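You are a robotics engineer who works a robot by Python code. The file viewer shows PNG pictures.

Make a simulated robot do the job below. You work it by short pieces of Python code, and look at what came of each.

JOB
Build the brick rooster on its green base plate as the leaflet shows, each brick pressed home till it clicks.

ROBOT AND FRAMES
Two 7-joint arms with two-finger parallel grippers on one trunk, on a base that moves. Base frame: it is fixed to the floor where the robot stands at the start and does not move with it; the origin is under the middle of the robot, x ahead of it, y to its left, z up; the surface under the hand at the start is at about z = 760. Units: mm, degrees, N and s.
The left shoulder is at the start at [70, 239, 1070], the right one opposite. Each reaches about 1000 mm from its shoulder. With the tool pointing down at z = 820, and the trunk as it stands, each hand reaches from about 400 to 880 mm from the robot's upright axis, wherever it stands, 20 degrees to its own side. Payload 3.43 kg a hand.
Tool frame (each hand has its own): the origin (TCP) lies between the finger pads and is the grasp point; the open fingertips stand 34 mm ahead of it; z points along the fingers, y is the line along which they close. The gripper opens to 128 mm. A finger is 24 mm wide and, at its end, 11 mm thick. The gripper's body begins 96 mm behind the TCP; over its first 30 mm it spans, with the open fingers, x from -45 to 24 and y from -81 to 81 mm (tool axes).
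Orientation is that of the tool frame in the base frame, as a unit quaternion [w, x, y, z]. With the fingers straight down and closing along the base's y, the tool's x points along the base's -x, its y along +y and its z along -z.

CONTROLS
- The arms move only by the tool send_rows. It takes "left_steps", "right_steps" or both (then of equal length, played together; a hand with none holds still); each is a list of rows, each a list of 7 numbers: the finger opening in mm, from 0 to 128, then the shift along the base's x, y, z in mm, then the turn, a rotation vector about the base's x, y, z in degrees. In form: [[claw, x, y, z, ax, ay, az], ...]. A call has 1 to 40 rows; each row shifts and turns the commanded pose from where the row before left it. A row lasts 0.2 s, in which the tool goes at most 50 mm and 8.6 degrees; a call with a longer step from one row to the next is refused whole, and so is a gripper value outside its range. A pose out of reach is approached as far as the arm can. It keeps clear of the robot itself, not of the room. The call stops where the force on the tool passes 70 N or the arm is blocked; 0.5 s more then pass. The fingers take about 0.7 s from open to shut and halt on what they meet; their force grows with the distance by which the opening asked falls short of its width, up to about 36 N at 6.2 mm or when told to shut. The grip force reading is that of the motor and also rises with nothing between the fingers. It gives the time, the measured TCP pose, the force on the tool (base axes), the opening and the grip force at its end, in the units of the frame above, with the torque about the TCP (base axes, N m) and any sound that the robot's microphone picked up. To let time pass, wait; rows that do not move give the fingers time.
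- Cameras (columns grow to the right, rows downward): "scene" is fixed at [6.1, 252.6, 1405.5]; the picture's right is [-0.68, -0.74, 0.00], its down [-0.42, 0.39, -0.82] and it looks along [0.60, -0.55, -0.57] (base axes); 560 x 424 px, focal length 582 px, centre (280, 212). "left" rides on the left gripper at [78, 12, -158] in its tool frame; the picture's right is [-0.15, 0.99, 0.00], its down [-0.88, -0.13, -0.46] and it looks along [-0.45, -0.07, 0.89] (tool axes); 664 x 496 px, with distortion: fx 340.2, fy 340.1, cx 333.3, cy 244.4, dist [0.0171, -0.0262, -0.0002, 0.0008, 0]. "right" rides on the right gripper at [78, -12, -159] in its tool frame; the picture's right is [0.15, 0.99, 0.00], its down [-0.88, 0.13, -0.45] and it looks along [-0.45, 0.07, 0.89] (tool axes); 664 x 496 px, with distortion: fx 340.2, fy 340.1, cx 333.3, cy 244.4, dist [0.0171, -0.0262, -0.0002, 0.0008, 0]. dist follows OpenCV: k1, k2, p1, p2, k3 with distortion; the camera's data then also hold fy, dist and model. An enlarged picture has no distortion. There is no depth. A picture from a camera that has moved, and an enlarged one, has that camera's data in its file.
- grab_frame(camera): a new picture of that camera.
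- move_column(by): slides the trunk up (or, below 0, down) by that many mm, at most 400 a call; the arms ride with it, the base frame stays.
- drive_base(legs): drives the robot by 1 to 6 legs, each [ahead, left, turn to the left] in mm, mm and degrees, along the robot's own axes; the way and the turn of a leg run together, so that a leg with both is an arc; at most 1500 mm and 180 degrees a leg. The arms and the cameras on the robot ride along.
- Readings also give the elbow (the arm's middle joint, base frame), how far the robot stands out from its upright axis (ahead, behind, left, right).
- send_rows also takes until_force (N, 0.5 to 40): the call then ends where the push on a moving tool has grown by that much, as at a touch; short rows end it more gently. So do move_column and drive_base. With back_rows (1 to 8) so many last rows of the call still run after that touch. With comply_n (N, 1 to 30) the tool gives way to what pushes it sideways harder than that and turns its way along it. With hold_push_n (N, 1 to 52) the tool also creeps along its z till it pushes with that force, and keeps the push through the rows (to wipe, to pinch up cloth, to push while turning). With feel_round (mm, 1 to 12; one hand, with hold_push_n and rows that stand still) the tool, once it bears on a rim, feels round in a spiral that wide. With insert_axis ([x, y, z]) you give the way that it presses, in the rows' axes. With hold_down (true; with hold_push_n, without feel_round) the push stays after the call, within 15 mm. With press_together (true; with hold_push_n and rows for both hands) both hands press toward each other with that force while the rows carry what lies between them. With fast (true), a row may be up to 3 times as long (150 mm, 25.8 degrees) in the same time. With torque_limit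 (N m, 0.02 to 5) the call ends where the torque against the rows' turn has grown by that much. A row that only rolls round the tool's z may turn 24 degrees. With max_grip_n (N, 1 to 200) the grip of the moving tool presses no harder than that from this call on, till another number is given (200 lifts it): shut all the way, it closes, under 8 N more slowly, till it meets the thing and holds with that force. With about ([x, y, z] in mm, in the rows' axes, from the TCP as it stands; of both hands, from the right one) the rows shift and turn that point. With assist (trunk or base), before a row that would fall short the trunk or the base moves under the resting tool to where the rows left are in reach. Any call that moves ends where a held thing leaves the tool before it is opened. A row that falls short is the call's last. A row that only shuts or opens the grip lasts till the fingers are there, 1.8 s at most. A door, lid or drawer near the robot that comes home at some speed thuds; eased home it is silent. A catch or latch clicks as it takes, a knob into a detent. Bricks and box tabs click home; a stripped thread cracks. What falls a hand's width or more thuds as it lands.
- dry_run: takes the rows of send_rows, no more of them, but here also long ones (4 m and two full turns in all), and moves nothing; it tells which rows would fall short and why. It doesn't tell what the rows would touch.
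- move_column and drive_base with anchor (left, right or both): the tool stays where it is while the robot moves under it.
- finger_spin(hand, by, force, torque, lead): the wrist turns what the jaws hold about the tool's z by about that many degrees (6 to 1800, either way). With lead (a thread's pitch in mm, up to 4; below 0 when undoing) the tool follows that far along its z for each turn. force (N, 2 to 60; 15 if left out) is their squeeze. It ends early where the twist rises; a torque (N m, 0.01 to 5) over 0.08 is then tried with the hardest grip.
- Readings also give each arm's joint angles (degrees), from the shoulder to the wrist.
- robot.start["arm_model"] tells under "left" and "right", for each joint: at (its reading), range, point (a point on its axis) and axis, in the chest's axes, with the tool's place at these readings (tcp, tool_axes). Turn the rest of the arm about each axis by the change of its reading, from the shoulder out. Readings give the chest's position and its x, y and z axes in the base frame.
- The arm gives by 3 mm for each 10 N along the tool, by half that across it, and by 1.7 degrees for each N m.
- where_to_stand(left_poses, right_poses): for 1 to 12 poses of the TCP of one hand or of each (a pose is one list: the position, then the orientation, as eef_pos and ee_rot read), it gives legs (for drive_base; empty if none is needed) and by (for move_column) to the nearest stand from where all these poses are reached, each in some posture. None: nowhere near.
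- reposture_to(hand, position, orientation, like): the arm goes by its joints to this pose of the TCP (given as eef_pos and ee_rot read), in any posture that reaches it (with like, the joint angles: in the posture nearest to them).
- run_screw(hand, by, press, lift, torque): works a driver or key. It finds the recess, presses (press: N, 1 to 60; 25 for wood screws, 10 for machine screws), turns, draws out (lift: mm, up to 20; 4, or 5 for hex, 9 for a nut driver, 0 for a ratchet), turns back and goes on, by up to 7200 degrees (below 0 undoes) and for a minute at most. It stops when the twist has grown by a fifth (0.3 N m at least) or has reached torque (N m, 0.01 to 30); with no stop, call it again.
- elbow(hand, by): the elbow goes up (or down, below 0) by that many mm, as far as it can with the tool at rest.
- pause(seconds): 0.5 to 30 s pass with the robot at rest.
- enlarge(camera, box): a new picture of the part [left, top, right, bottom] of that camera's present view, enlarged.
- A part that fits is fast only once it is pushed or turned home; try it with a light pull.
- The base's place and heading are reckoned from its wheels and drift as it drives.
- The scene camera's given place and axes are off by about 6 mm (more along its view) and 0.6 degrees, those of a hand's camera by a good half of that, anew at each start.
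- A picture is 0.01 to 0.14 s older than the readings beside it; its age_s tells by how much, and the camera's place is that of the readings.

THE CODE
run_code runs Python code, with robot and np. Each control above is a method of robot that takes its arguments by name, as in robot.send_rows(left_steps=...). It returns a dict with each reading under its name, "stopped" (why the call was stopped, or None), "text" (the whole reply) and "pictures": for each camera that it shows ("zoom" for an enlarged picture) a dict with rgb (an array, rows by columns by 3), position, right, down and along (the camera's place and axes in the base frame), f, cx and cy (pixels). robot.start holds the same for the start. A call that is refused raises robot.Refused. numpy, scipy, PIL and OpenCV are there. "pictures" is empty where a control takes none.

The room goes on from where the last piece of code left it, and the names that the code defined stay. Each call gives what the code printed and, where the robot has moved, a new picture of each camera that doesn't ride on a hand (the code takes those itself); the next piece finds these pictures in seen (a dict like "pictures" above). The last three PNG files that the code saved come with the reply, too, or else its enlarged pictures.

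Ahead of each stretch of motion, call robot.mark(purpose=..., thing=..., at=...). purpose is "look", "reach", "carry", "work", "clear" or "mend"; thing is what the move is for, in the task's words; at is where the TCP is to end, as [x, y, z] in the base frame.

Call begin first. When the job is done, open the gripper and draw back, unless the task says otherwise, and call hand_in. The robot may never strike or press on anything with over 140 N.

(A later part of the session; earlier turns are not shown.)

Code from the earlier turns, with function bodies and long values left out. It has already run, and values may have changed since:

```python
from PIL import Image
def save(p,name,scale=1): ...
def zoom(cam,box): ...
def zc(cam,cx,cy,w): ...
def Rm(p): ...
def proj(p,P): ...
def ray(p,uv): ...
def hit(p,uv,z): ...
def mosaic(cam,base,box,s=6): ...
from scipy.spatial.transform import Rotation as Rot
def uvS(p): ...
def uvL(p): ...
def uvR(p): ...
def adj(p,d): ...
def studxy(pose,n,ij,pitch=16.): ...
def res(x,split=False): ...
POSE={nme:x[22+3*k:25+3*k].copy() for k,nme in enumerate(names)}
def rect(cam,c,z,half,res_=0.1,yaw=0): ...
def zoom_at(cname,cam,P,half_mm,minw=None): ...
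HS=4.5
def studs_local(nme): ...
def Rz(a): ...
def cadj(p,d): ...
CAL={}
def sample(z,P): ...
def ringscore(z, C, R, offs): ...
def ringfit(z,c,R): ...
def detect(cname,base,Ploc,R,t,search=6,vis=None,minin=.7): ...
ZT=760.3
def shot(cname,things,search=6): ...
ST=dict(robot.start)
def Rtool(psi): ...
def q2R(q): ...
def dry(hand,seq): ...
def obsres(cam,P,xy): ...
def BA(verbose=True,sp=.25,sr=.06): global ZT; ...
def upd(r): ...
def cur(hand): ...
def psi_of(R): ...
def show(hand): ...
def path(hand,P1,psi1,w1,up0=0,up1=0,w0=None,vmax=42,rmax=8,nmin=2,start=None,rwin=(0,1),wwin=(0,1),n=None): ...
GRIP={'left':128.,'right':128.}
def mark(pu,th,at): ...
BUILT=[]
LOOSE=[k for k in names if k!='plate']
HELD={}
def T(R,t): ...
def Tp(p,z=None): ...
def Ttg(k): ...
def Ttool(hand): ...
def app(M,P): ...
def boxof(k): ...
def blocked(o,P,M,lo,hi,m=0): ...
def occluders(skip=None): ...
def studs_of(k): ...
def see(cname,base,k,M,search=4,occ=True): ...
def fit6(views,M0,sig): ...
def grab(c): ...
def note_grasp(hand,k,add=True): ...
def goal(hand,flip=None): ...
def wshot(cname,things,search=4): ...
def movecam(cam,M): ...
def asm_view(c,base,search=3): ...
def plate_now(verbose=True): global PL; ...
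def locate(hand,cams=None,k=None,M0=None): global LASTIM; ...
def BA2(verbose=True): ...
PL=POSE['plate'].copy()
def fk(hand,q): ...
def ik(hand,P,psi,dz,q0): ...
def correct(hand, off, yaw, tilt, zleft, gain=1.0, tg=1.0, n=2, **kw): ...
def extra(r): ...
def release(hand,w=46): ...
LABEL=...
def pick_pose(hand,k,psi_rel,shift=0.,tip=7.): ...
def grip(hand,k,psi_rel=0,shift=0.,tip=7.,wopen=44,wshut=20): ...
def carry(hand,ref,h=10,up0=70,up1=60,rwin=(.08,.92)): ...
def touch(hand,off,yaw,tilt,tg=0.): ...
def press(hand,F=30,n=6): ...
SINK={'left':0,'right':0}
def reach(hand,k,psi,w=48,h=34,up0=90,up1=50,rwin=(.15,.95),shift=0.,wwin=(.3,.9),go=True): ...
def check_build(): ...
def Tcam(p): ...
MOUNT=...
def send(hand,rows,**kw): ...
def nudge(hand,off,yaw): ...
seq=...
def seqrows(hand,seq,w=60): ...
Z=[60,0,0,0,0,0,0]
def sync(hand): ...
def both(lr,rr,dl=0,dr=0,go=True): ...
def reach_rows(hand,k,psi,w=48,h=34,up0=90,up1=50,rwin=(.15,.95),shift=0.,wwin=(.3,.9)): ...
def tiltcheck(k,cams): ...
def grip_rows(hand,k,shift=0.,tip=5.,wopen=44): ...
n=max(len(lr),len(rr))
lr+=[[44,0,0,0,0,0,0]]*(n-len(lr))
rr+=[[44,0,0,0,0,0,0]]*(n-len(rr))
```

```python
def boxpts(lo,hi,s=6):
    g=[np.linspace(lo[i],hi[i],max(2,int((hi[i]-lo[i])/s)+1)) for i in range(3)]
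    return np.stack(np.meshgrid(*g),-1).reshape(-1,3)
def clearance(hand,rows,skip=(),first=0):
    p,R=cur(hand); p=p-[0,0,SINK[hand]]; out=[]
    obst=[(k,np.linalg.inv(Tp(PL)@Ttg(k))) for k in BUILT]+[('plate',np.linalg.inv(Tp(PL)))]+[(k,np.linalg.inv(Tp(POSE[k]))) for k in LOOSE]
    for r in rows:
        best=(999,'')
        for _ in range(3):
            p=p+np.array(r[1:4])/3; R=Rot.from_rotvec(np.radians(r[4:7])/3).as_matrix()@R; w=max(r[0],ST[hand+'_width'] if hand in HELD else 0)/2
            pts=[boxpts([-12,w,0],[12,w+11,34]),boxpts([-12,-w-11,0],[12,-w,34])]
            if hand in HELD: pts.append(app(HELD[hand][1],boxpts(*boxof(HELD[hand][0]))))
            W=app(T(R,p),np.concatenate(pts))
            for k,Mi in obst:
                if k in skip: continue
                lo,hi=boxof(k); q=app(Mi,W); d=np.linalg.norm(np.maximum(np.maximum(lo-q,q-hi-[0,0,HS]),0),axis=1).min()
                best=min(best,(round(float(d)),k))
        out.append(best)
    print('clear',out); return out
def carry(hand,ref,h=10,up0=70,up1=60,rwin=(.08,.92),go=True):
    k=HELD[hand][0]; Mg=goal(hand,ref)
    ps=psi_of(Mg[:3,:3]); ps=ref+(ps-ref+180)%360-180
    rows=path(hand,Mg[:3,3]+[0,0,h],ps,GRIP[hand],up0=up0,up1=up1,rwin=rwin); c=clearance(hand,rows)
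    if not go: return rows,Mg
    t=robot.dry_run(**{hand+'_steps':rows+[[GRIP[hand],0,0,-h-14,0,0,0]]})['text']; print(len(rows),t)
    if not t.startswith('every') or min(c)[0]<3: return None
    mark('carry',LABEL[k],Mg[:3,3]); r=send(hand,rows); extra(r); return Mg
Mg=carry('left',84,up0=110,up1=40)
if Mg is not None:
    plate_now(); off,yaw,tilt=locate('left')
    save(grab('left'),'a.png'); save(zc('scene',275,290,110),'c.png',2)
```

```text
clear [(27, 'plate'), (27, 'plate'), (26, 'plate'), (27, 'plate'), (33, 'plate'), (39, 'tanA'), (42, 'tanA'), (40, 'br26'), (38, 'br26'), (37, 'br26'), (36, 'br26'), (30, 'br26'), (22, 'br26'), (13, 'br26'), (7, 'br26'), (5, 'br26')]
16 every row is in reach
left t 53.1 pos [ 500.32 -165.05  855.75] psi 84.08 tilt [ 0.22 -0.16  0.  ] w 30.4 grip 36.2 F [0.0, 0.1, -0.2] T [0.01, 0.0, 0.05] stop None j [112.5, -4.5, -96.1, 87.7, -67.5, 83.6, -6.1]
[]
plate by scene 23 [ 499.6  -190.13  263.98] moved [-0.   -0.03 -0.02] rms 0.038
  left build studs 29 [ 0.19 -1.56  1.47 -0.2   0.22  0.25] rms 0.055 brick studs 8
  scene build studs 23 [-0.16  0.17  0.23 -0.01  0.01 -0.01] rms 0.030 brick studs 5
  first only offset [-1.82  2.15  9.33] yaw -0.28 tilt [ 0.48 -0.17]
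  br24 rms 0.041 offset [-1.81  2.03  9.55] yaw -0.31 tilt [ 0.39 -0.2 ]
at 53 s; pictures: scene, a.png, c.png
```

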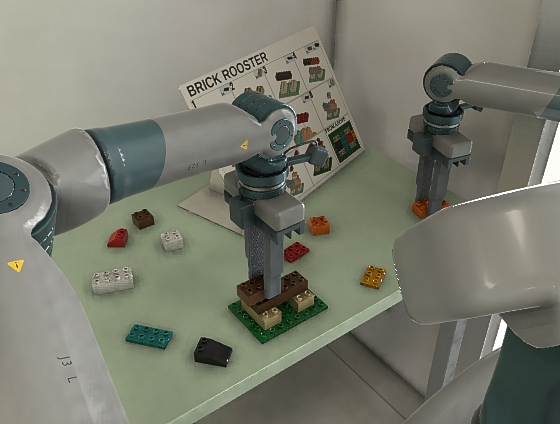

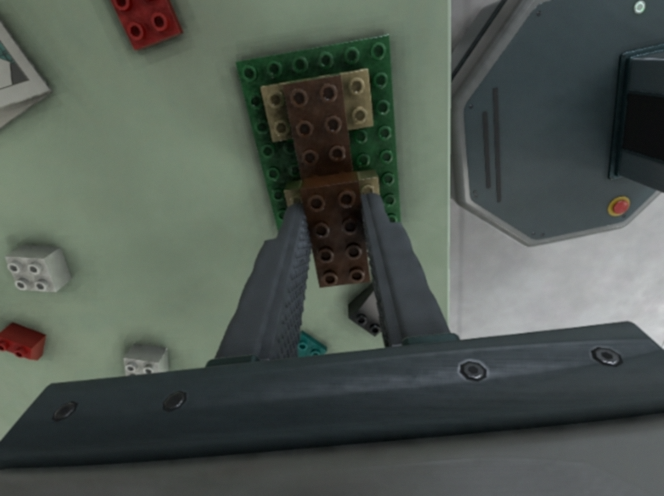

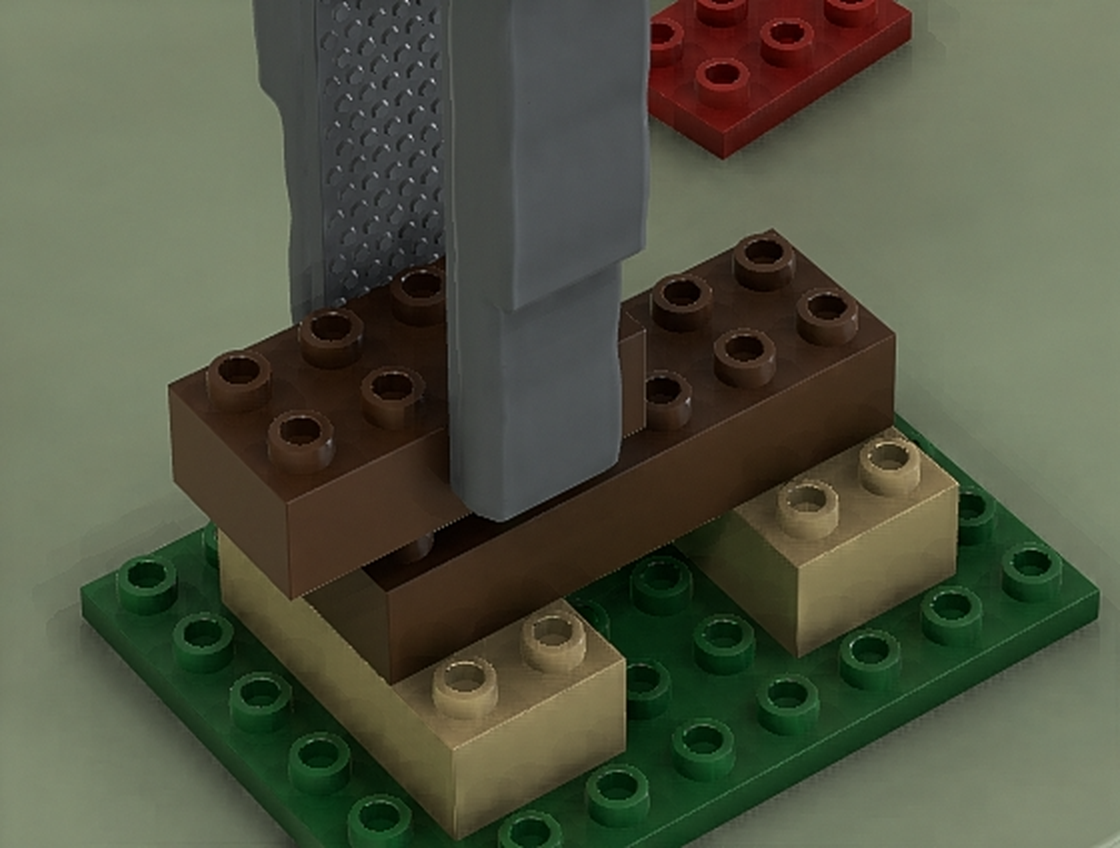

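```python
def seat(hand,off,yaw,tilt,F=30,tg=.5,n=6):
    off,yaw,tilt=touch(hand,off,yaw,tilt,tg)
    if not(np.hypot(*off[:2])<.6 and off[2]<4.0) and off[2]<6 and np.hypot(*off[:2])<3:
        off,yaw,tilt=nudge(hand,off,yaw)
    if np.hypot(*off[:2])<.6 and off[2]<4.0:
        (off,yaw,tilt),ck=press(hand,F,n); print('CLICK',ck)
    return off,yaw,tilt
off,yaw,tilt=seat('left',off,yaw,tilt)
save(zc('scene',275,290,110),'c.png',2)
```

```text
left t 54.7 pos [ 503.92 -167.73  847.96] psi 84.29 tilt [ 0.2   0.03 -0.  ] w 30.4 grip 35.9 F [-0.3, 0.2, 0.3] T [0.03, 0.06, -0.02] stop stopped in row 4 (left hand): the force on the tool changed by as much as was asked; the commanded pose now lies on the row's line, as far along as the tool got j [111.9, -4.9, -96.5, 87.1, -67.9, 83.3, -6.1]
["stopped in row 4 (left hand): the force on the tool changed by as much as was asked; the commanded pose now lies on the row's line, as far along as the tool got"]
plate by scene 23 [ 500.18 -190.34  263.87] moved [ 0.57 -0.2  -0.11] rms 0.035
  left build studs 27 [ 1.14 -2.08 -0.05 -0.23  0.32  0.23] rms 0.059 brick studs 8
  scene build studs 23 [-0.22  0.2   0.3  -0.01 -0.   -0.  ] rms 0.039 brick studs 5
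  first only offset [-0.02  0.34  2.96] yaw 0.12 tilt [ 0.64 -0.  ]
  br24 rms 0.028 offset [-0.    0.07  3.34] yaw 0.09 tilt [ 0.4  -0.11]
left t 56.1 pos [ 502.72 -165.78  845.21] psi 84.37 tilt [-0.15 -0.05 -0.  ] w 30.4 grip 36.0 F [1.6, 0.8, 29.6] T [0.01, 0.15, -0.04] stop None j [111.4, -4.7, -96.6, 87.4, -68.4, 82.9, -6.0]
['heard: click']
plate by scene 23 [ 499.68 -190.01  263.91] moved [-0.49  0.32  0.04] rms 0.041
  left build studs 28 [ 0.57 -0.69  0.59 -0.26  0.33  0.33] rms 0.058 brick studs 8
  scene build studs 23 [-0.17  0.14  0.21 -0.02  0.01 -0.02] rms 0.031 brick studs 5
  first only offset [-0.01  0.22 -0.3 ] yaw 0.04 tilt [ 0.17 -0.09]
  br24 rms 0.027 offset [ 0.01  0.06 -0.07] yaw 0.01 tilt [ 0.02 -0.15]
CLICK True
at 56 s; pictures: scene, c.png
```

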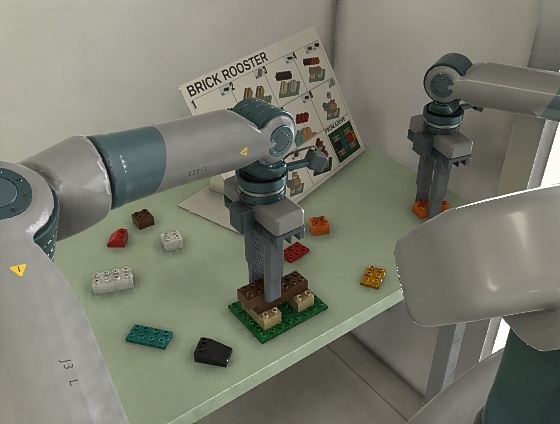

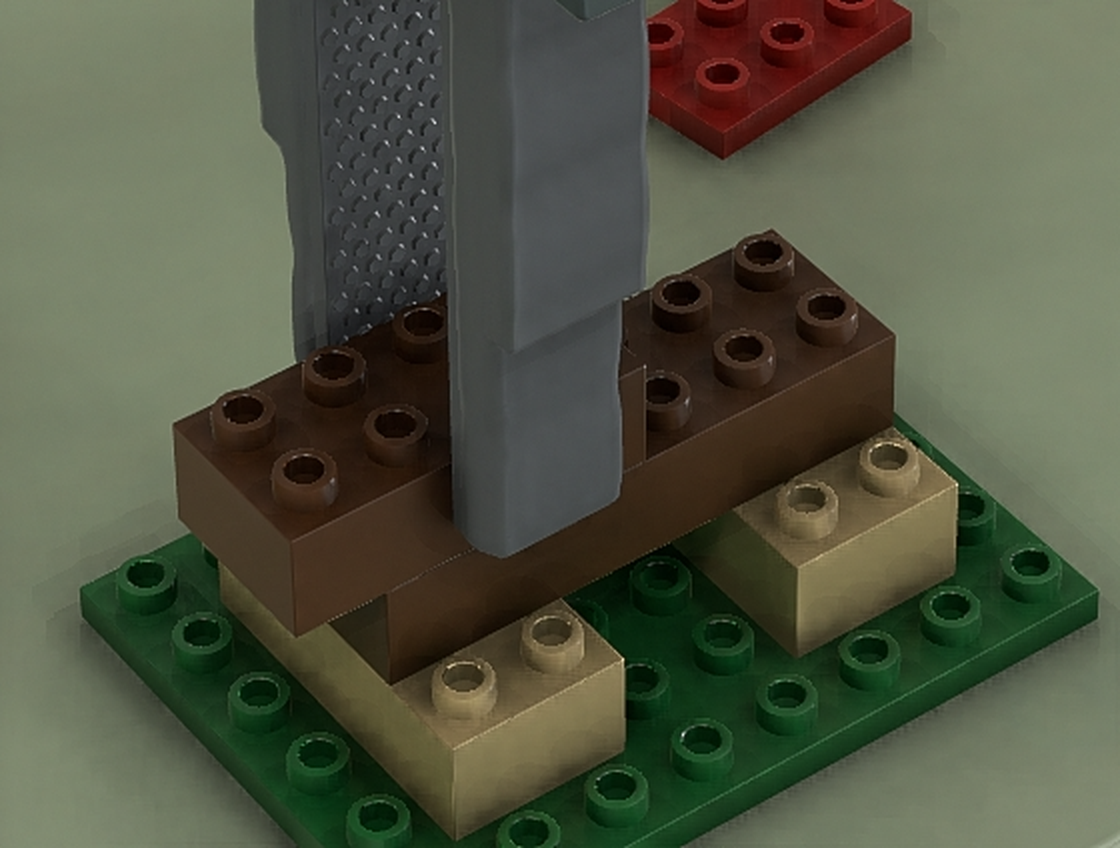

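```python
def carry_rows(hand,ref,h=10,side=0.,up0=70,up1=60,rwin=(.08,.92)):
    Mg=goal(hand,ref); ps=psi_of(Mg[:3,:3]); ps=ref+(ps-ref+180)%360-180
    rows=path(hand,Mg[:3,3]+[0,0,h]+Rz(PL[2])@[side,0,0],ps,GRIP[hand],up0=up0,up1=up1,rwin=rwin); c=clearance(hand,rows)
    return rows,Mg,min(c)[0]
release('left'); plate_now(); sync('right')
lr=reach_rows('left','teal',POSE['teal'][2]+90,w=82,h=24,up0=60,up1=60,wwin=(.3,.8)); clearance('left',lr)
rr,Mg,c=carry_rows('right',84,h=11,side=4,up0=110,up1=70)
print(len(lr),len(rr),c)
mark('carry',LABEL['or24'],Mg[:3,3])
if c>=3 and both(lr,rr):
    check_build(); off,yaw,tilt=locate('right')
    save(grab('left'),'a.png'); save(grab('right'),'b.png'); save(zc('scene',280,285,110),'c.png',2)
```

```text
left t 57.8 pos [ 503.5  -165.38  845.91] psi 84.28 tilt [ 0.   -0.03  0.  ] w 46.4 grip 0.1 F [0.6, 0.3, 0.5] T [0.02, 0.02, -0.01] stop None j [111.6, -4.6, -96.5, 87.6, -68.3, 83.0, -5.9]
[]
plate by scene 27 [ 499.96 -190.52  263.88] moved [ 0.28 -0.5  -0.03] rms 0.034
clear [(6, 'br24'), (4, 'br24'), (15, 'br24'), (18, 'br24'), (36, 'br24'), (38, 'black'), (24, 'teal'), (16, 'teal')]
clear [(179, 'or22'), (177, 'or22'), (166, 'or22'), (142, 'or22'), (117, 'or22'), (100, 'or22'), (90, 'yellow'), (90, 'yellow'), (85, 'br26'), (56, 'br26'), (42, 'br26'), (14, 'br24'), (4, 'br24'), (4, 'br24')]
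8 14 4
14 every row is in reach
[]
left t 60.9 pos [584.21  -6.96 815.65] psi 122.63 tilt [ 0.07 -0.06  0.  ] w 82.4 grip 0.1 F [0.0, 0.8, 0.0] T [-0.01, -0.01, -0.01] stop None j [111.1, 13.6, -104.9, 94.2, -70.3, 79.4, 18.8]
right t 60.9 pos [ 497.49 -216.68  856.  ] psi 84.49 tilt [ 0.01 -0.16  0.  ] w 30.3 grip 36.2 F [0.1, -0.6, -0.3] T [-0.01, -0.03, 0.01] stop None j [-44.9, 139.8, 53.3, 120.4, 116.9, -71.2, -19.7]
plate by scene 27 [ 499.95 -190.5   263.88] moved [-0.01  0.01  0.01] rms 0.038
   tanA 2 height error -0.01
   tanB 2 height error 0.01
   br24 8 height error -0.03
  right build studs 13 [ 0.39  0.65  0.85 -0.08  0.22  0.03] rms 0.026 brick studs 8
  scene build studs 27 [-0.14  0.14  0.19 -0.05 -0.03 -0.02] rms 0.036 brick studs 3
  first only offset [ 0.43 -3.57 10.47] yaw -0.01 tilt [ 0.56 -0.32]
  or24 rms 0.030 offset [ 0.44 -3.9  10.97] yaw -0.00 tilt [ 0.22 -0.32]
at 61 s; pictures: scene, a.png, b.png, c.png
```

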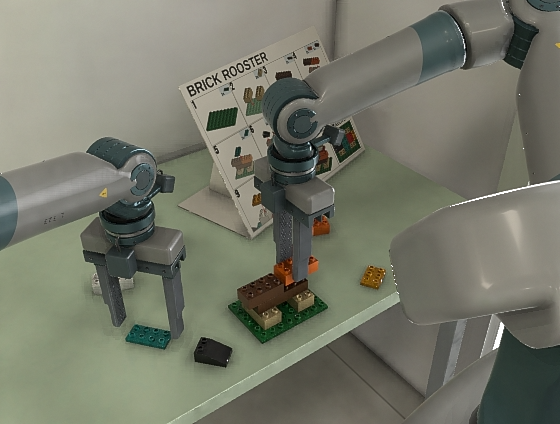

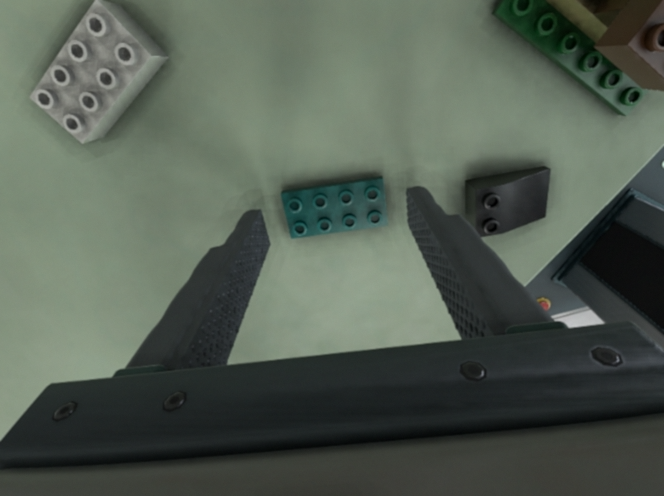

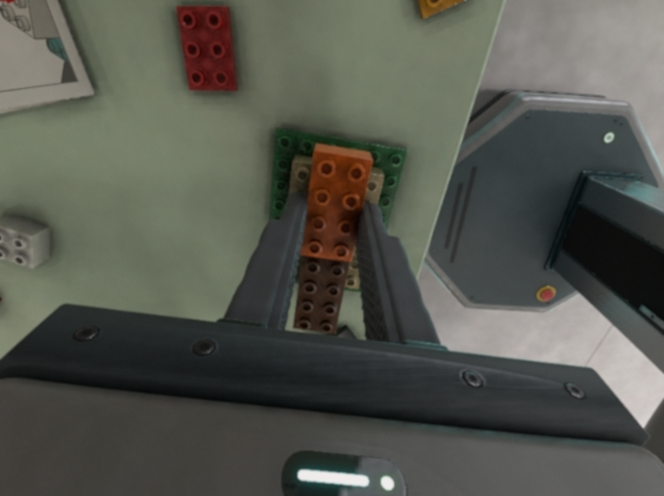

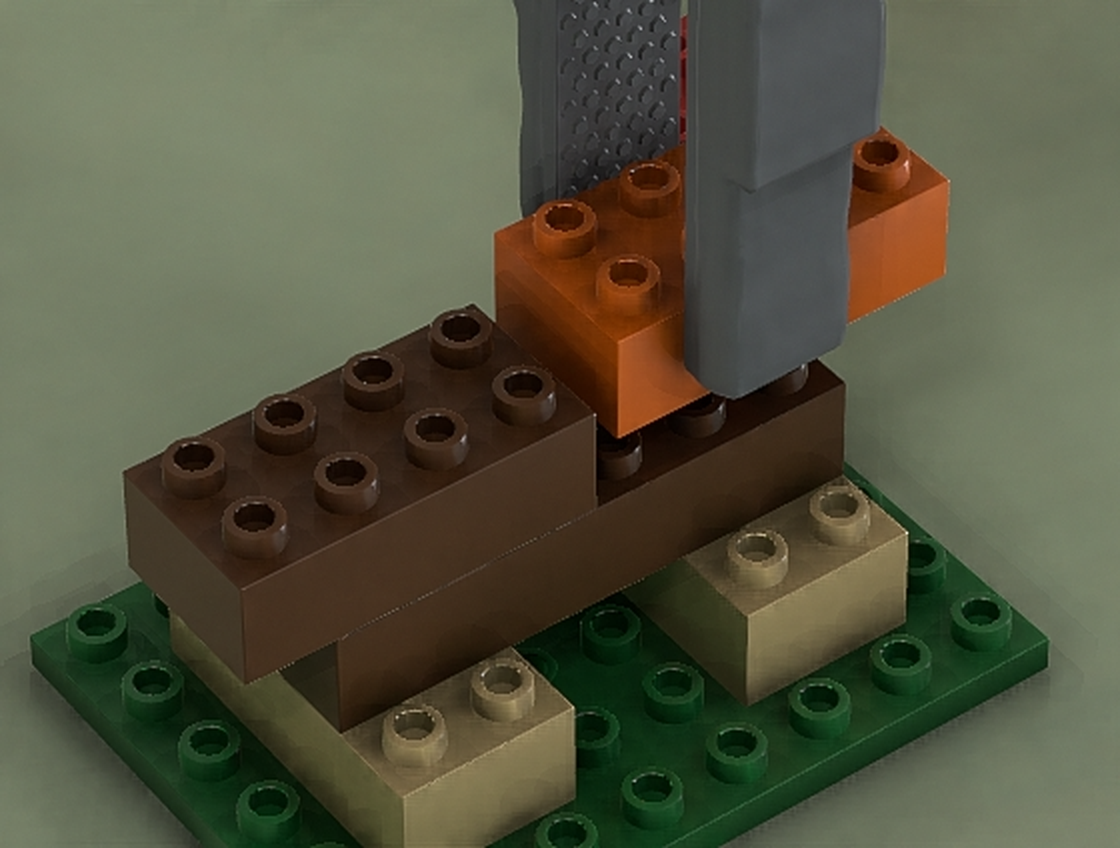

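```python
off,yaw,tilt=seat('right',off,yaw,tilt)
save(zc('scene',280,285,110),'c.png',2)
```

```text
right t 62.6 pos [ 496.63 -213.56  847.36] psi 84.51 tilt [-0.09 -0.19 -0.  ] w 30.3 grip 35.8 F [0.7, -0.4, -0.3] T [0.02, 0.05, 0.01] stop stopped in row 5 (right hand): the force on the tool changed by as much as was asked; the commanded pose now lies on the row's line, as far along as the tool got j [-45.6, 140.4, 52.9, 120.8, 116.3, -70.2, -18.9]
["stopped in row 5 (right hand): the force on the tool changed by as much as was asked; the commanded pose now lies on the row's line, as far along as the tool got"]
plate by scene 27 [ 500.15 -190.97  263.95] moved [ 0.2  -0.47  0.06] rms 0.038
  right build studs 15 [-0.2   0.09 -0.13 -0.17  0.14  0.02] rms 0.033 brick studs 8
  scene build studs 27 [-0.21  0.19  0.28 -0.03  0.01 -0.02] rms 0.034 brick studs 3
  first only offset [-0.05  0.54  2.75] yaw -0.04 tilt [ 0.6  -0.21]
  or24 rms 0.030 offset [-0.01  0.19  3.25] yaw -0.03 tilt [ 0.22 -0.28]
right t 64.0 pos [ 495.97 -213.58  844.86] psi 84.57 tilt [-0.1  -0.15 -0.  ] w 30.3 grip 36.2 F [-2.3, -5.6, 30.4] T [-0.12, 0.24, 0.03] stop None j [-46.0, 140.6, 52.6, 120.7, 115.8, -69.7, -19.0]
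['heard: click']
plate by scene 27 [ 500.16 -190.96  263.92] moved [ 0.01  0.01 -0.02] rms 0.031
  right build studs 15 [-0.97  0.11  0.65  0.04  0.24  0.12] rms 0.033 brick studs 8
  scene build studs 27 [-0.21  0.19  0.27  0.02 -0.    0.02] rms 0.028 brick studs 3
  first only offset [-0.01  0.55 -0.47] yaw -0.02 tilt [ 0.38 -0.2 ]
  or24 rms 0.036 offset [-0.06  0.16  0.09] yaw 0.01 tilt [-0.03 -0.1 ]
CLICK True
at 64 s; pictures: scene, c.png
```

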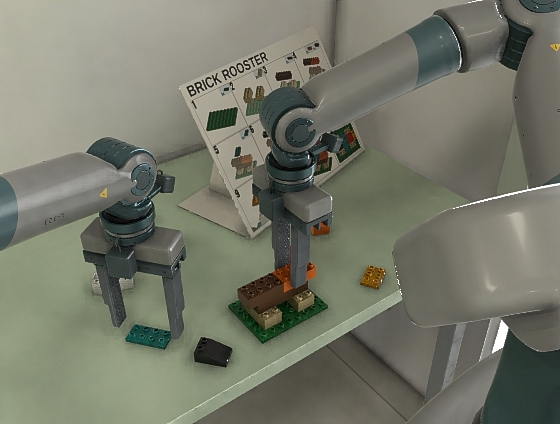

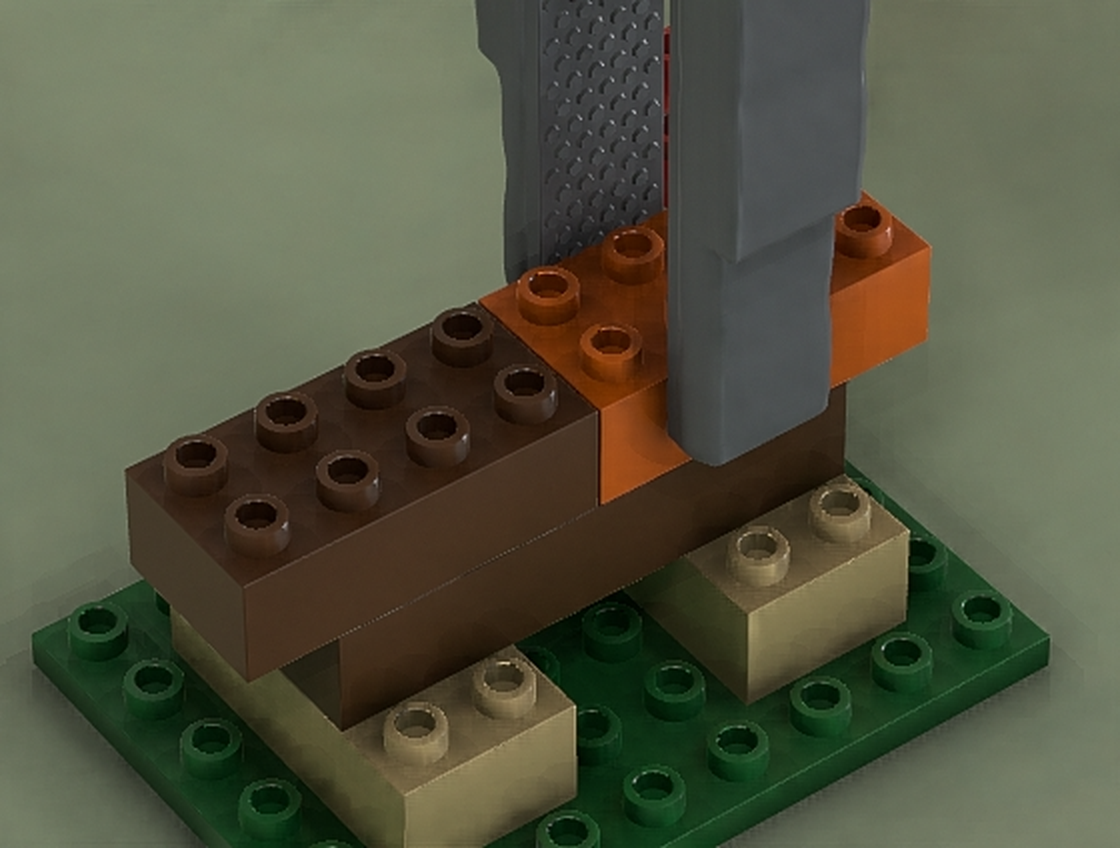

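```python
release('right'); plate_now(); sync('left')
rr=reach_rows('right','or22',POSE['or22'][2]+180,up0=70,up1=60); clearance('right',rr)
tgt,psi=pick_pose('left','teal',0,0,4.); print(tgt,psi)
lr=path('left',tgt,psi,76,vmax=10)
mark('reach','orange 2x2 brick (right hand) and teal 2x4 plate (left hand)',tgt-[0,0,3])
if both(lr,rr,dl=len(rr)-len(lr)):
    check_build()
    print(pick_pose('left','teal',0,0,1.))
    r=send('left',[[76,0,0,-1.5,0,0,0]]*4+[[76,0,0,.4,0,0,0]],until_force=3,back_rows=1); extra(r)
    save(zc('scene',148,328,93),'c.png',2); save(grab('left'),'a.png')
```

```text
right t 65.5 pos [ 497.04 -213.58  844.66] psi 84.55 tilt [-0.03 -0.13 -0.  ] w 46.3 grip 0.0 F [-0.5, 0.1, 0.6] T [0.03, -0.02, 0.0] stop None j [-45.7, 140.6, 52.5, 120.7, 116.1, -69.7, -19.1]
[]
plate by scene 29 [ 501.75 -191.17  263.96] moved [ 1.59 -0.21  0.03] rms 0.031
clear [(5, 'br26'), (7, 'or24'), (16, 'or24'), (25, 'or24'), (32, 'or24'), (57, 'or22'), (40, 'or22'), (20, 'or22'), (13, 'or22')]
pick teal 8 [ 0.6  -0.54  0.53 -0.04  0.09  0.23] 0.012
[584.29815561  -6.15859572 798.41120732] 122.89994044701479
9 every row is in reach
[]
left t 67.8 pos [583.21  -4.96 797.58] psi 122.64 tilt [ 0.11  0.08 -0.  ] w 76.4 grip 0.0 F [1.1, -0.4, 0.2] T [0.03, -0.04, -0.01] stop None j [109.8, 13.8, -105.7, 95.0, -71.7, 78.3, 19.4]
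right t 67.8 pos [ 601.23 -390.16  826.89] psi 61.87 tilt [-0.04  0.35  0.  ] w 47.3 grip 0.0 F [-0.3, -0.2, 0.5] T [0.02, 0.01, 0.02] stop None j [-48.7, 131.0, 43.6, 97.0, 114.5, -75.6, -27.6]
plate by scene 35 [ 501.74 -191.15  263.97] moved [-0.01  0.02  0.01] rms 0.032
   tanA 2 height error 0.02
   tanB 2 height error 0.01
   br24 8 height error 0.05
   or24 8 height error -0.01
pick teal 8 [-0.21 -0.04 -0.36 -0.04  0.14  0.25] 0.012
(array([583.4789612 ,  -5.66154403, 795.41120732]), np.float64(122.92335851525338))
left t 69.4 pos [583.8   -4.07 795.75] psi 122.57 tilt [ 0.09  0.08 -0.  ] w 76.5 grip 0.9 F [0.1, 0.4, 0.7] T [-0.05, 0.01, 0.0] stop stopped in row 5 (left hand): the force on the tool changed by as much as was asked; the commanded pose now lies on the row's line, as far along as the tool got j [109.5, 13.8, -105.8, 95.1, -72.0, 78.0, 19.5]
["stopped in row 5 (left hand): the force on the tool changed by as much as was asked; the commanded pose now lies on the row's line, as far along as the tool got"]
at 69 s; pictures: scene, c.png, a.png
```

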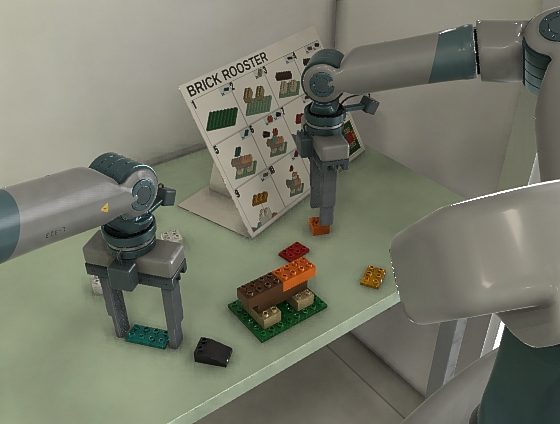

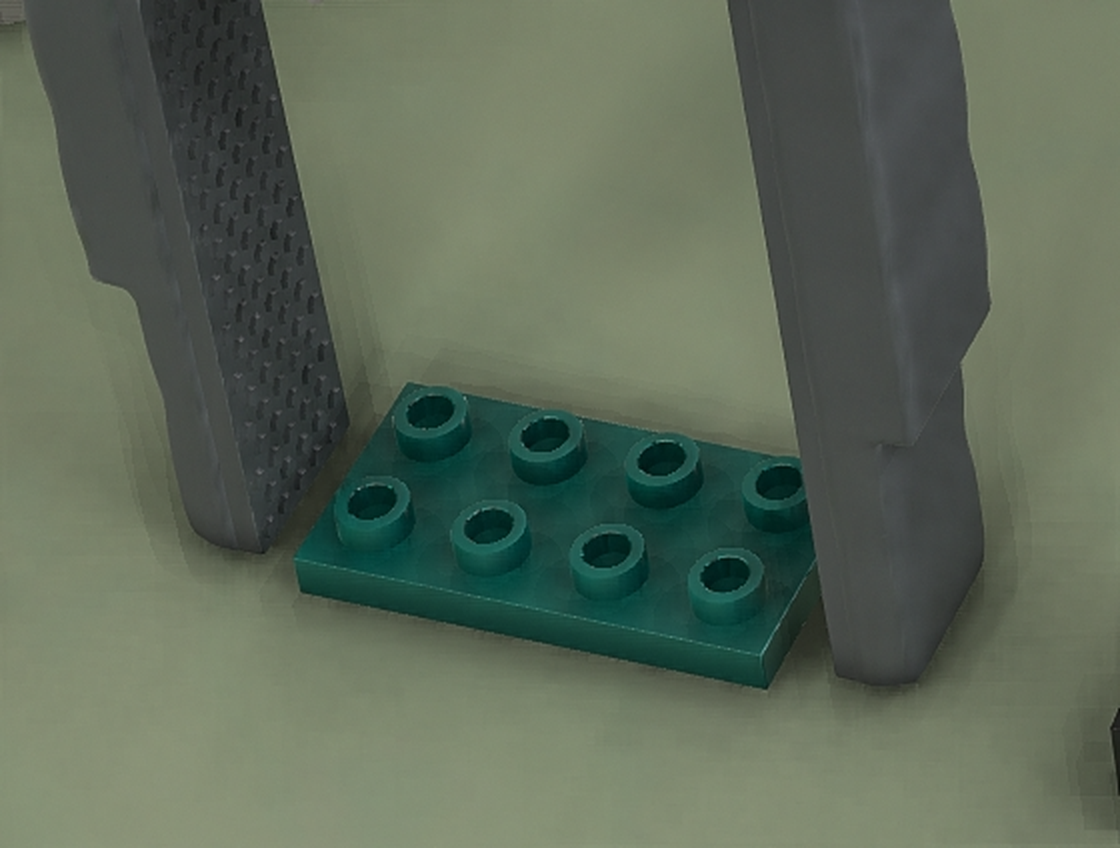

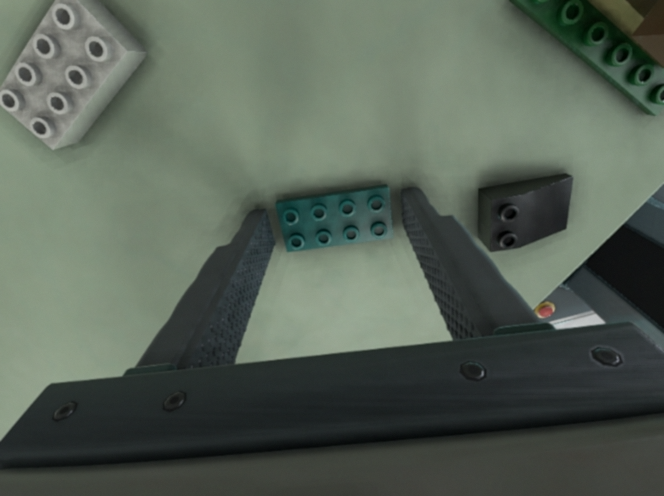

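```python
sync('right')
rr=grip_rows('right','or22',0,7.)
if both([[76,0,0,0,0,0,0]]*len(rr)+[[52,0,0,0,0,0,0]],rr+[[20,0,0,0,0,0,0]]):
    Image.fromarray(note_grasp('left','teal')).save('a.png'); note_grasp('right','or22')
    if 61<ST['left_width']<65:
        Mg=carry('left',84,h=11,up0=110,up1=45)
        if Mg is not None:
            plate_now(); off,yaw,tilt=locate('left')
            save(grab('left'),'b.png'); save(zc('scene',278,280,110),'c.png',2)
```

```text
pick or22 4 [-0.17  0.42  0.28  0.03  0.05  0.05] 0.013
3 every row is in reach
[]
left t 71.0 pos [583.5   -4.89 795.69] psi 123.16 tilt [ 0.16  0.14 -0.  ] w 63.0 grip 36.1 F [-0.2, -0.3, 0.1] T [0.0, 0.0, 0.0] stop None j [109.5, 13.7, -105.9, 94.9, -71.9, 78.1, 19.9]
right t 71.0 pos [ 603.43 -388.83  800.26] psi 61.85 tilt [-0.06 -0.29  0.  ] w 30.1 grip 36.5 F [0.1, -0.6, 0.4] T [-0.01, 0.01, -0.03] stop None j [-50.8, 131.0, 42.8, 98.0, 112.7, -72.2, -26.6]
grasp teal 8 [-0.02  0.68  0.61  0.17  0.11  0.63] 0.061
 free [0.12 0.39 1.33 0.19 0.6  0.79]
 in tool [ 0.24 -0.15 34.67]
grasp or22 4 [ 0.69 -1.02  0.    0.06 -0.05  0.15] 0.036
 free [ 0.78 -0.81 -0.54  0.76 -0.73  0.08]
 in tool [ 0.57 -0.69 39.85]
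clear [(39, 'black'), (37, 'black'), (38, 'black'), (48, 'br24'), (31, 'br24'), (31, 'br24'), (30, 'br24'), (15, 'br24'), (6, 'br24')]
9 every row is in reach
left t 73.3 pos [ 501.64 -191.71  868.63] psi 83.59 tilt [ 0.04  0.07 -0.  ] w 63.0 grip 36.8 F [-0.1, -0.7, 0.1] T [-0.02, -0.04, 0.01] stop None j [112.4, -8.1, -94.3, 82.2, -67.2, 85.9, -7.6]
[]
plate by scene 26 [ 501.73 -191.15  263.95] moved [-0.01  0.   -0.02] rms 0.036
  left build studs 23 [ 0.41 -1.27  0.98 -0.13  0.14  0.26] rms 0.070 brick studs 8
  scene build studs 26 [-0.17  0.15  0.24 -0.01  0.02 -0.  ] rms 0.023 brick studs 5
  first only offset [-0.55  0.08  9.39] yaw -0.34 tilt [0.45 0.15]
  teal rms 0.035 offset [-0.62 -0.19  9.82] yaw -0.39 tilt [0.01 0.16]
at 73 s; pictures: scene, a.png, b.png, c.png
```

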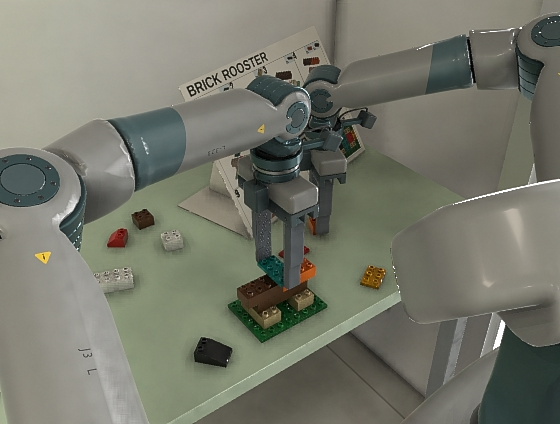

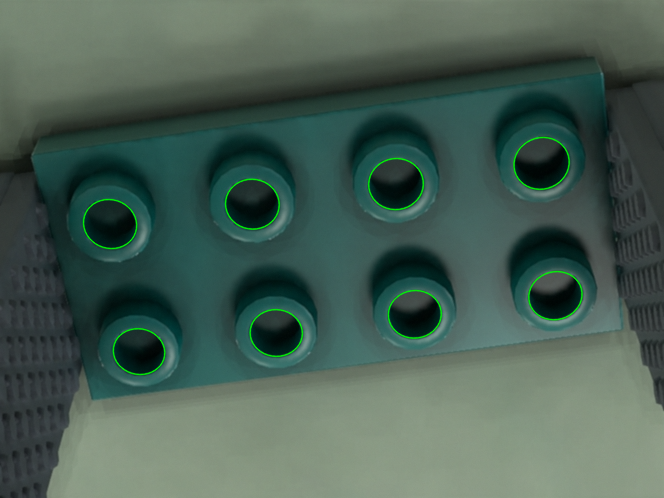

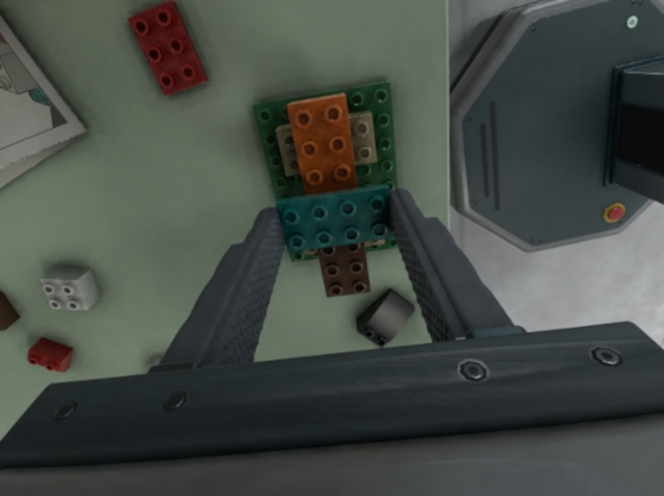

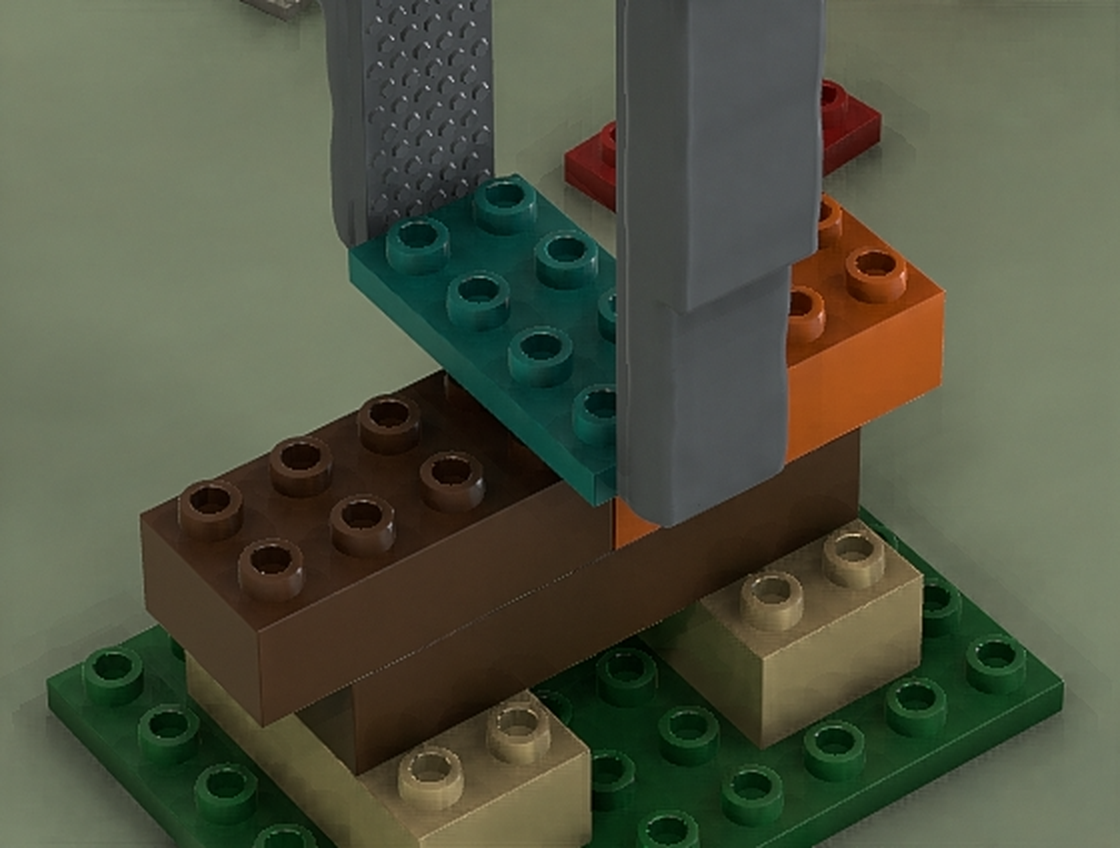

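```python
off,yaw,tilt=seat('left',off,yaw,tilt,F=25)
save(zc('scene',278,280,110),'c.png',2)
```

```text
left t 74.9 pos [ 503.8  -192.49  861.93] psi 84.06 tilt [-0.23 -0.1  -0.  ] w 63.0 grip 36.1 F [1.0, -0.3, -0.8] T [0.0, 0.02, -0.04] stop stopped in row 4 (left hand): the force on the tool changed by as much as was asked; the commanded pose now lies on the row's line, as far along as the tool got j [112.0, -8.0, -94.7, 82.8, -67.9, 85.1, -6.8]
["stopped in row 4 (left hand): the force on the tool changed by as much as was asked; the commanded pose now lies on the row's line, as far along as the tool got"]
plate by scene 26 [ 502.38 -191.72  264.06] moved [ 0.65 -0.57  0.12] rms 0.037
  left build studs 26 [ 1.29 -1.8   0.83 -0.17  0.35  0.21] rms 0.065 brick studs 8
  scene build studs 26 [-0.14  0.14  0.2   0.01  0.01  0.  ] rms 0.034 brick studs 5
  first only offset [0.07 0.28 2.82] yaw 0.04 tilt [ 0.28 -0.27]
  teal rms 0.032 offset [-0.    0.02  3.22] yaw 0.06 tilt [-0.2  -0.15]
left t 76.2 pos [ 502.31 -192.55  858.15] psi 84.13 tilt [-0.08 -0.14 -0.  ] w 63.0 grip 35.8 F [-0.2, 0.1, 25.5] T [0.24, 0.16, -0.04] stop None j [111.5, -8.2, -94.9, 82.5, -68.2, 85.0, -6.9]
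['heard: click']
plate by scene 26 [ 502.35 -191.72  264.06] moved [-0.03  0.01 -0.01] rms 0.036
  left build studs 25 [-0.09 -1.74  0.28 -0.11  0.28  0.31] rms 0.046 brick studs 8
  scene build studs 26 [-0.13  0.13  0.18 -0.   -0.01  0.01] rms 0.033 brick studs 5
  first only offset [ 0.09  0.28 -0.45] yaw 0.03 tilt [ 0.39 -0.24]
  teal rms 0.032 offset [ 0.02 -0.01 -0.  ] yaw 0.02 tilt [-0.11 -0.17]
CLICK True
at 76 s; pictures: scene, c.png
```

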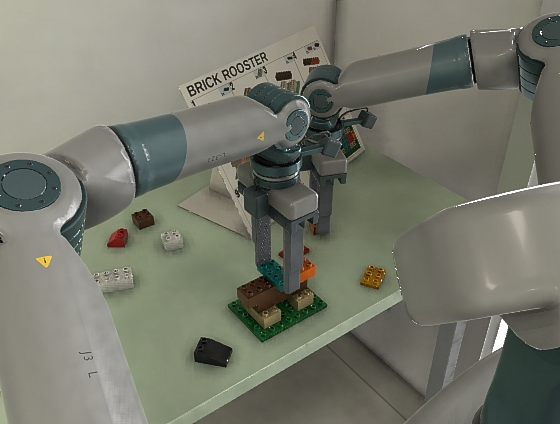

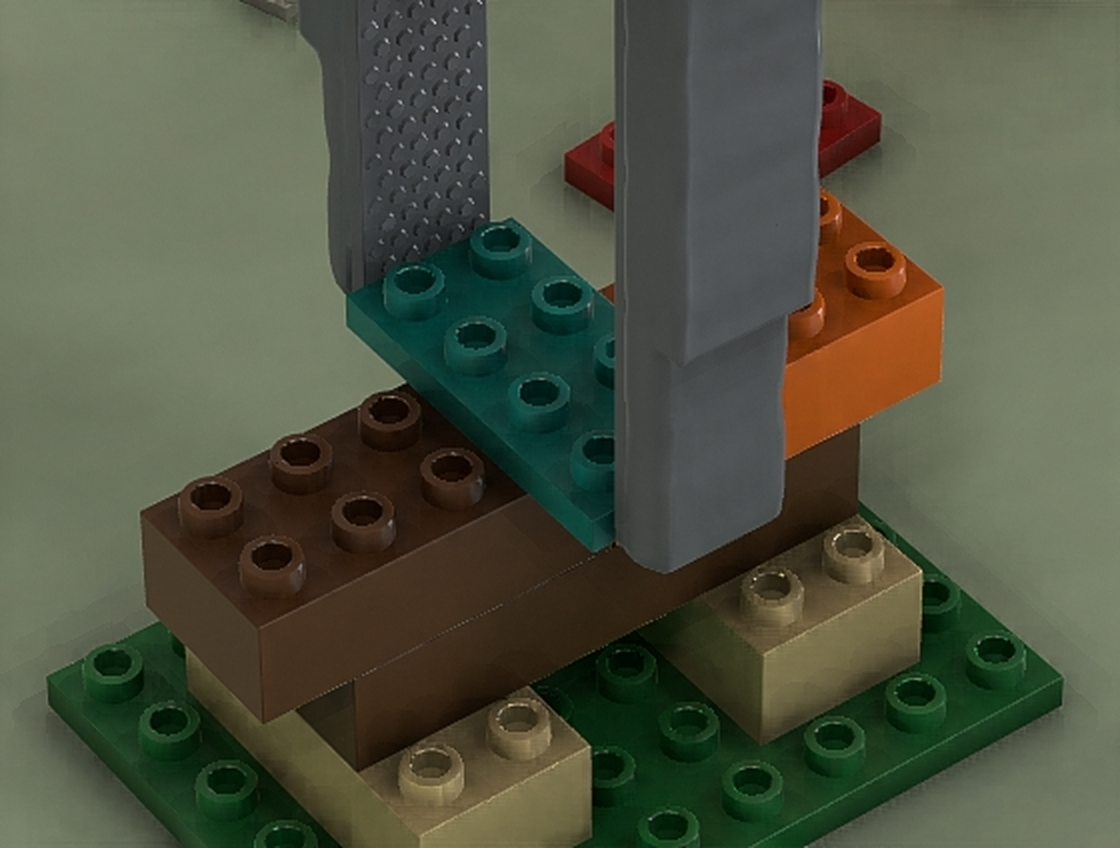

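```python
release('left',78); plate_now(); sync('right')
lr=reach_rows('left','black',POSE['black'][2]+180,w=48,h=34,up0=70,up1=70,wwin=(.4,.8),rwin=(.2,.95)); clearance('left',lr)
rr,Mg,c=carry_rows('right',84,h=11,side=3,up0=130,up1=60)
print(len(lr),len(rr),c)
mark('carry',LABEL['or22'],Mg[:3,3])
if c>=3 and both(lr,rr,dr=2):
    check_build(); off,yaw,tilt=locate('right')
    save(grab('left'),'a.png'); save(grab('right'),'b.png'); save(zc('scene',280,280,110),'c.png',2)
```

```text
left t 77.6 pos [ 502.41 -192.57  858.31] psi 84.11 tilt [-0.01 -0.06 -0.  ] w 77.6 grip 0.1 F [0.2, 0.7, -0.1] T [0.01, 0.01, -0.02] stop None j [111.7, -8.1, -94.8, 82.8, -68.1, 85.1, -6.8]
[]
plate by scene 31 [ 502.22 -191.51  264.07] moved [-0.13  0.21  0.02] rms 0.035
clear [(7, 'teal'), (7, 'teal'), (17, 'teal'), (29, 'teal'), (34, 'br24'), (25, 'br24'), (22, 'br24'), (29, 'br24'), (18, 'black'), (13, 'black')]
clear [(37, 'redp'), (38, 'redp'), (47, 'redp'), (66, 'redp'), (73, 'or24'), (53, 'or24'), (45, 'or24'), (29, 'teal'), (8, 'teal'), (3, 'teal')]
10 10 3
12 every row is in reach
[]
left t 80.9 pos [490.01 -55.09 828.68] psi 34.35 tilt [-0.29  0.2  -0.  ] w 47.9 grip 0.1 F [-0.3, 0.1, 0.1] T [0.01, 0.03, -0.01] stop None j [105.1, 10.8, -90.9, 105.9, -75.3, 87.5, -50.8]
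right t 80.9 pos [ 497.26 -224.92  875.68] psi 83.88 tilt [-0.02  0.04  0.  ] w 30.1 grip 36.1 F [-1.0, -0.4, -0.7] T [0.01, -0.01, 0.02] stop None j [-41.7, 139.8, 51.6, 118.8, 120.1, -72.3, -22.4]
plate by scene 33 [ 502.23 -191.52  264.07] moved [ 0.   -0.01 -0.  ] rms 0.045
   tanA 2 height error -0.01
   tanB 2 height error -0.06
   br24 6 height error 0.04
   teal 8 height error 0.04
  right build studs 18 [-1.06  0.37  0.29 -0.18  0.12 -0.06] rms 0.034 brick studs 4
  scene build studs 33 [-0.22  0.2   0.28  0.01  0.01  0.  ] rms 0.035 brick studs 1
  first only offset [ 0.04 -2.4  10.99] yaw -0.32 tilt [ 0.77 -0.1 ]
  or22 rms 0.028 offset [-0.   -2.68 11.37] yaw -0.30 tilt [ 0.51 -0.01]
at 81 s; pictures: scene, a.png, b.png, c.png
```

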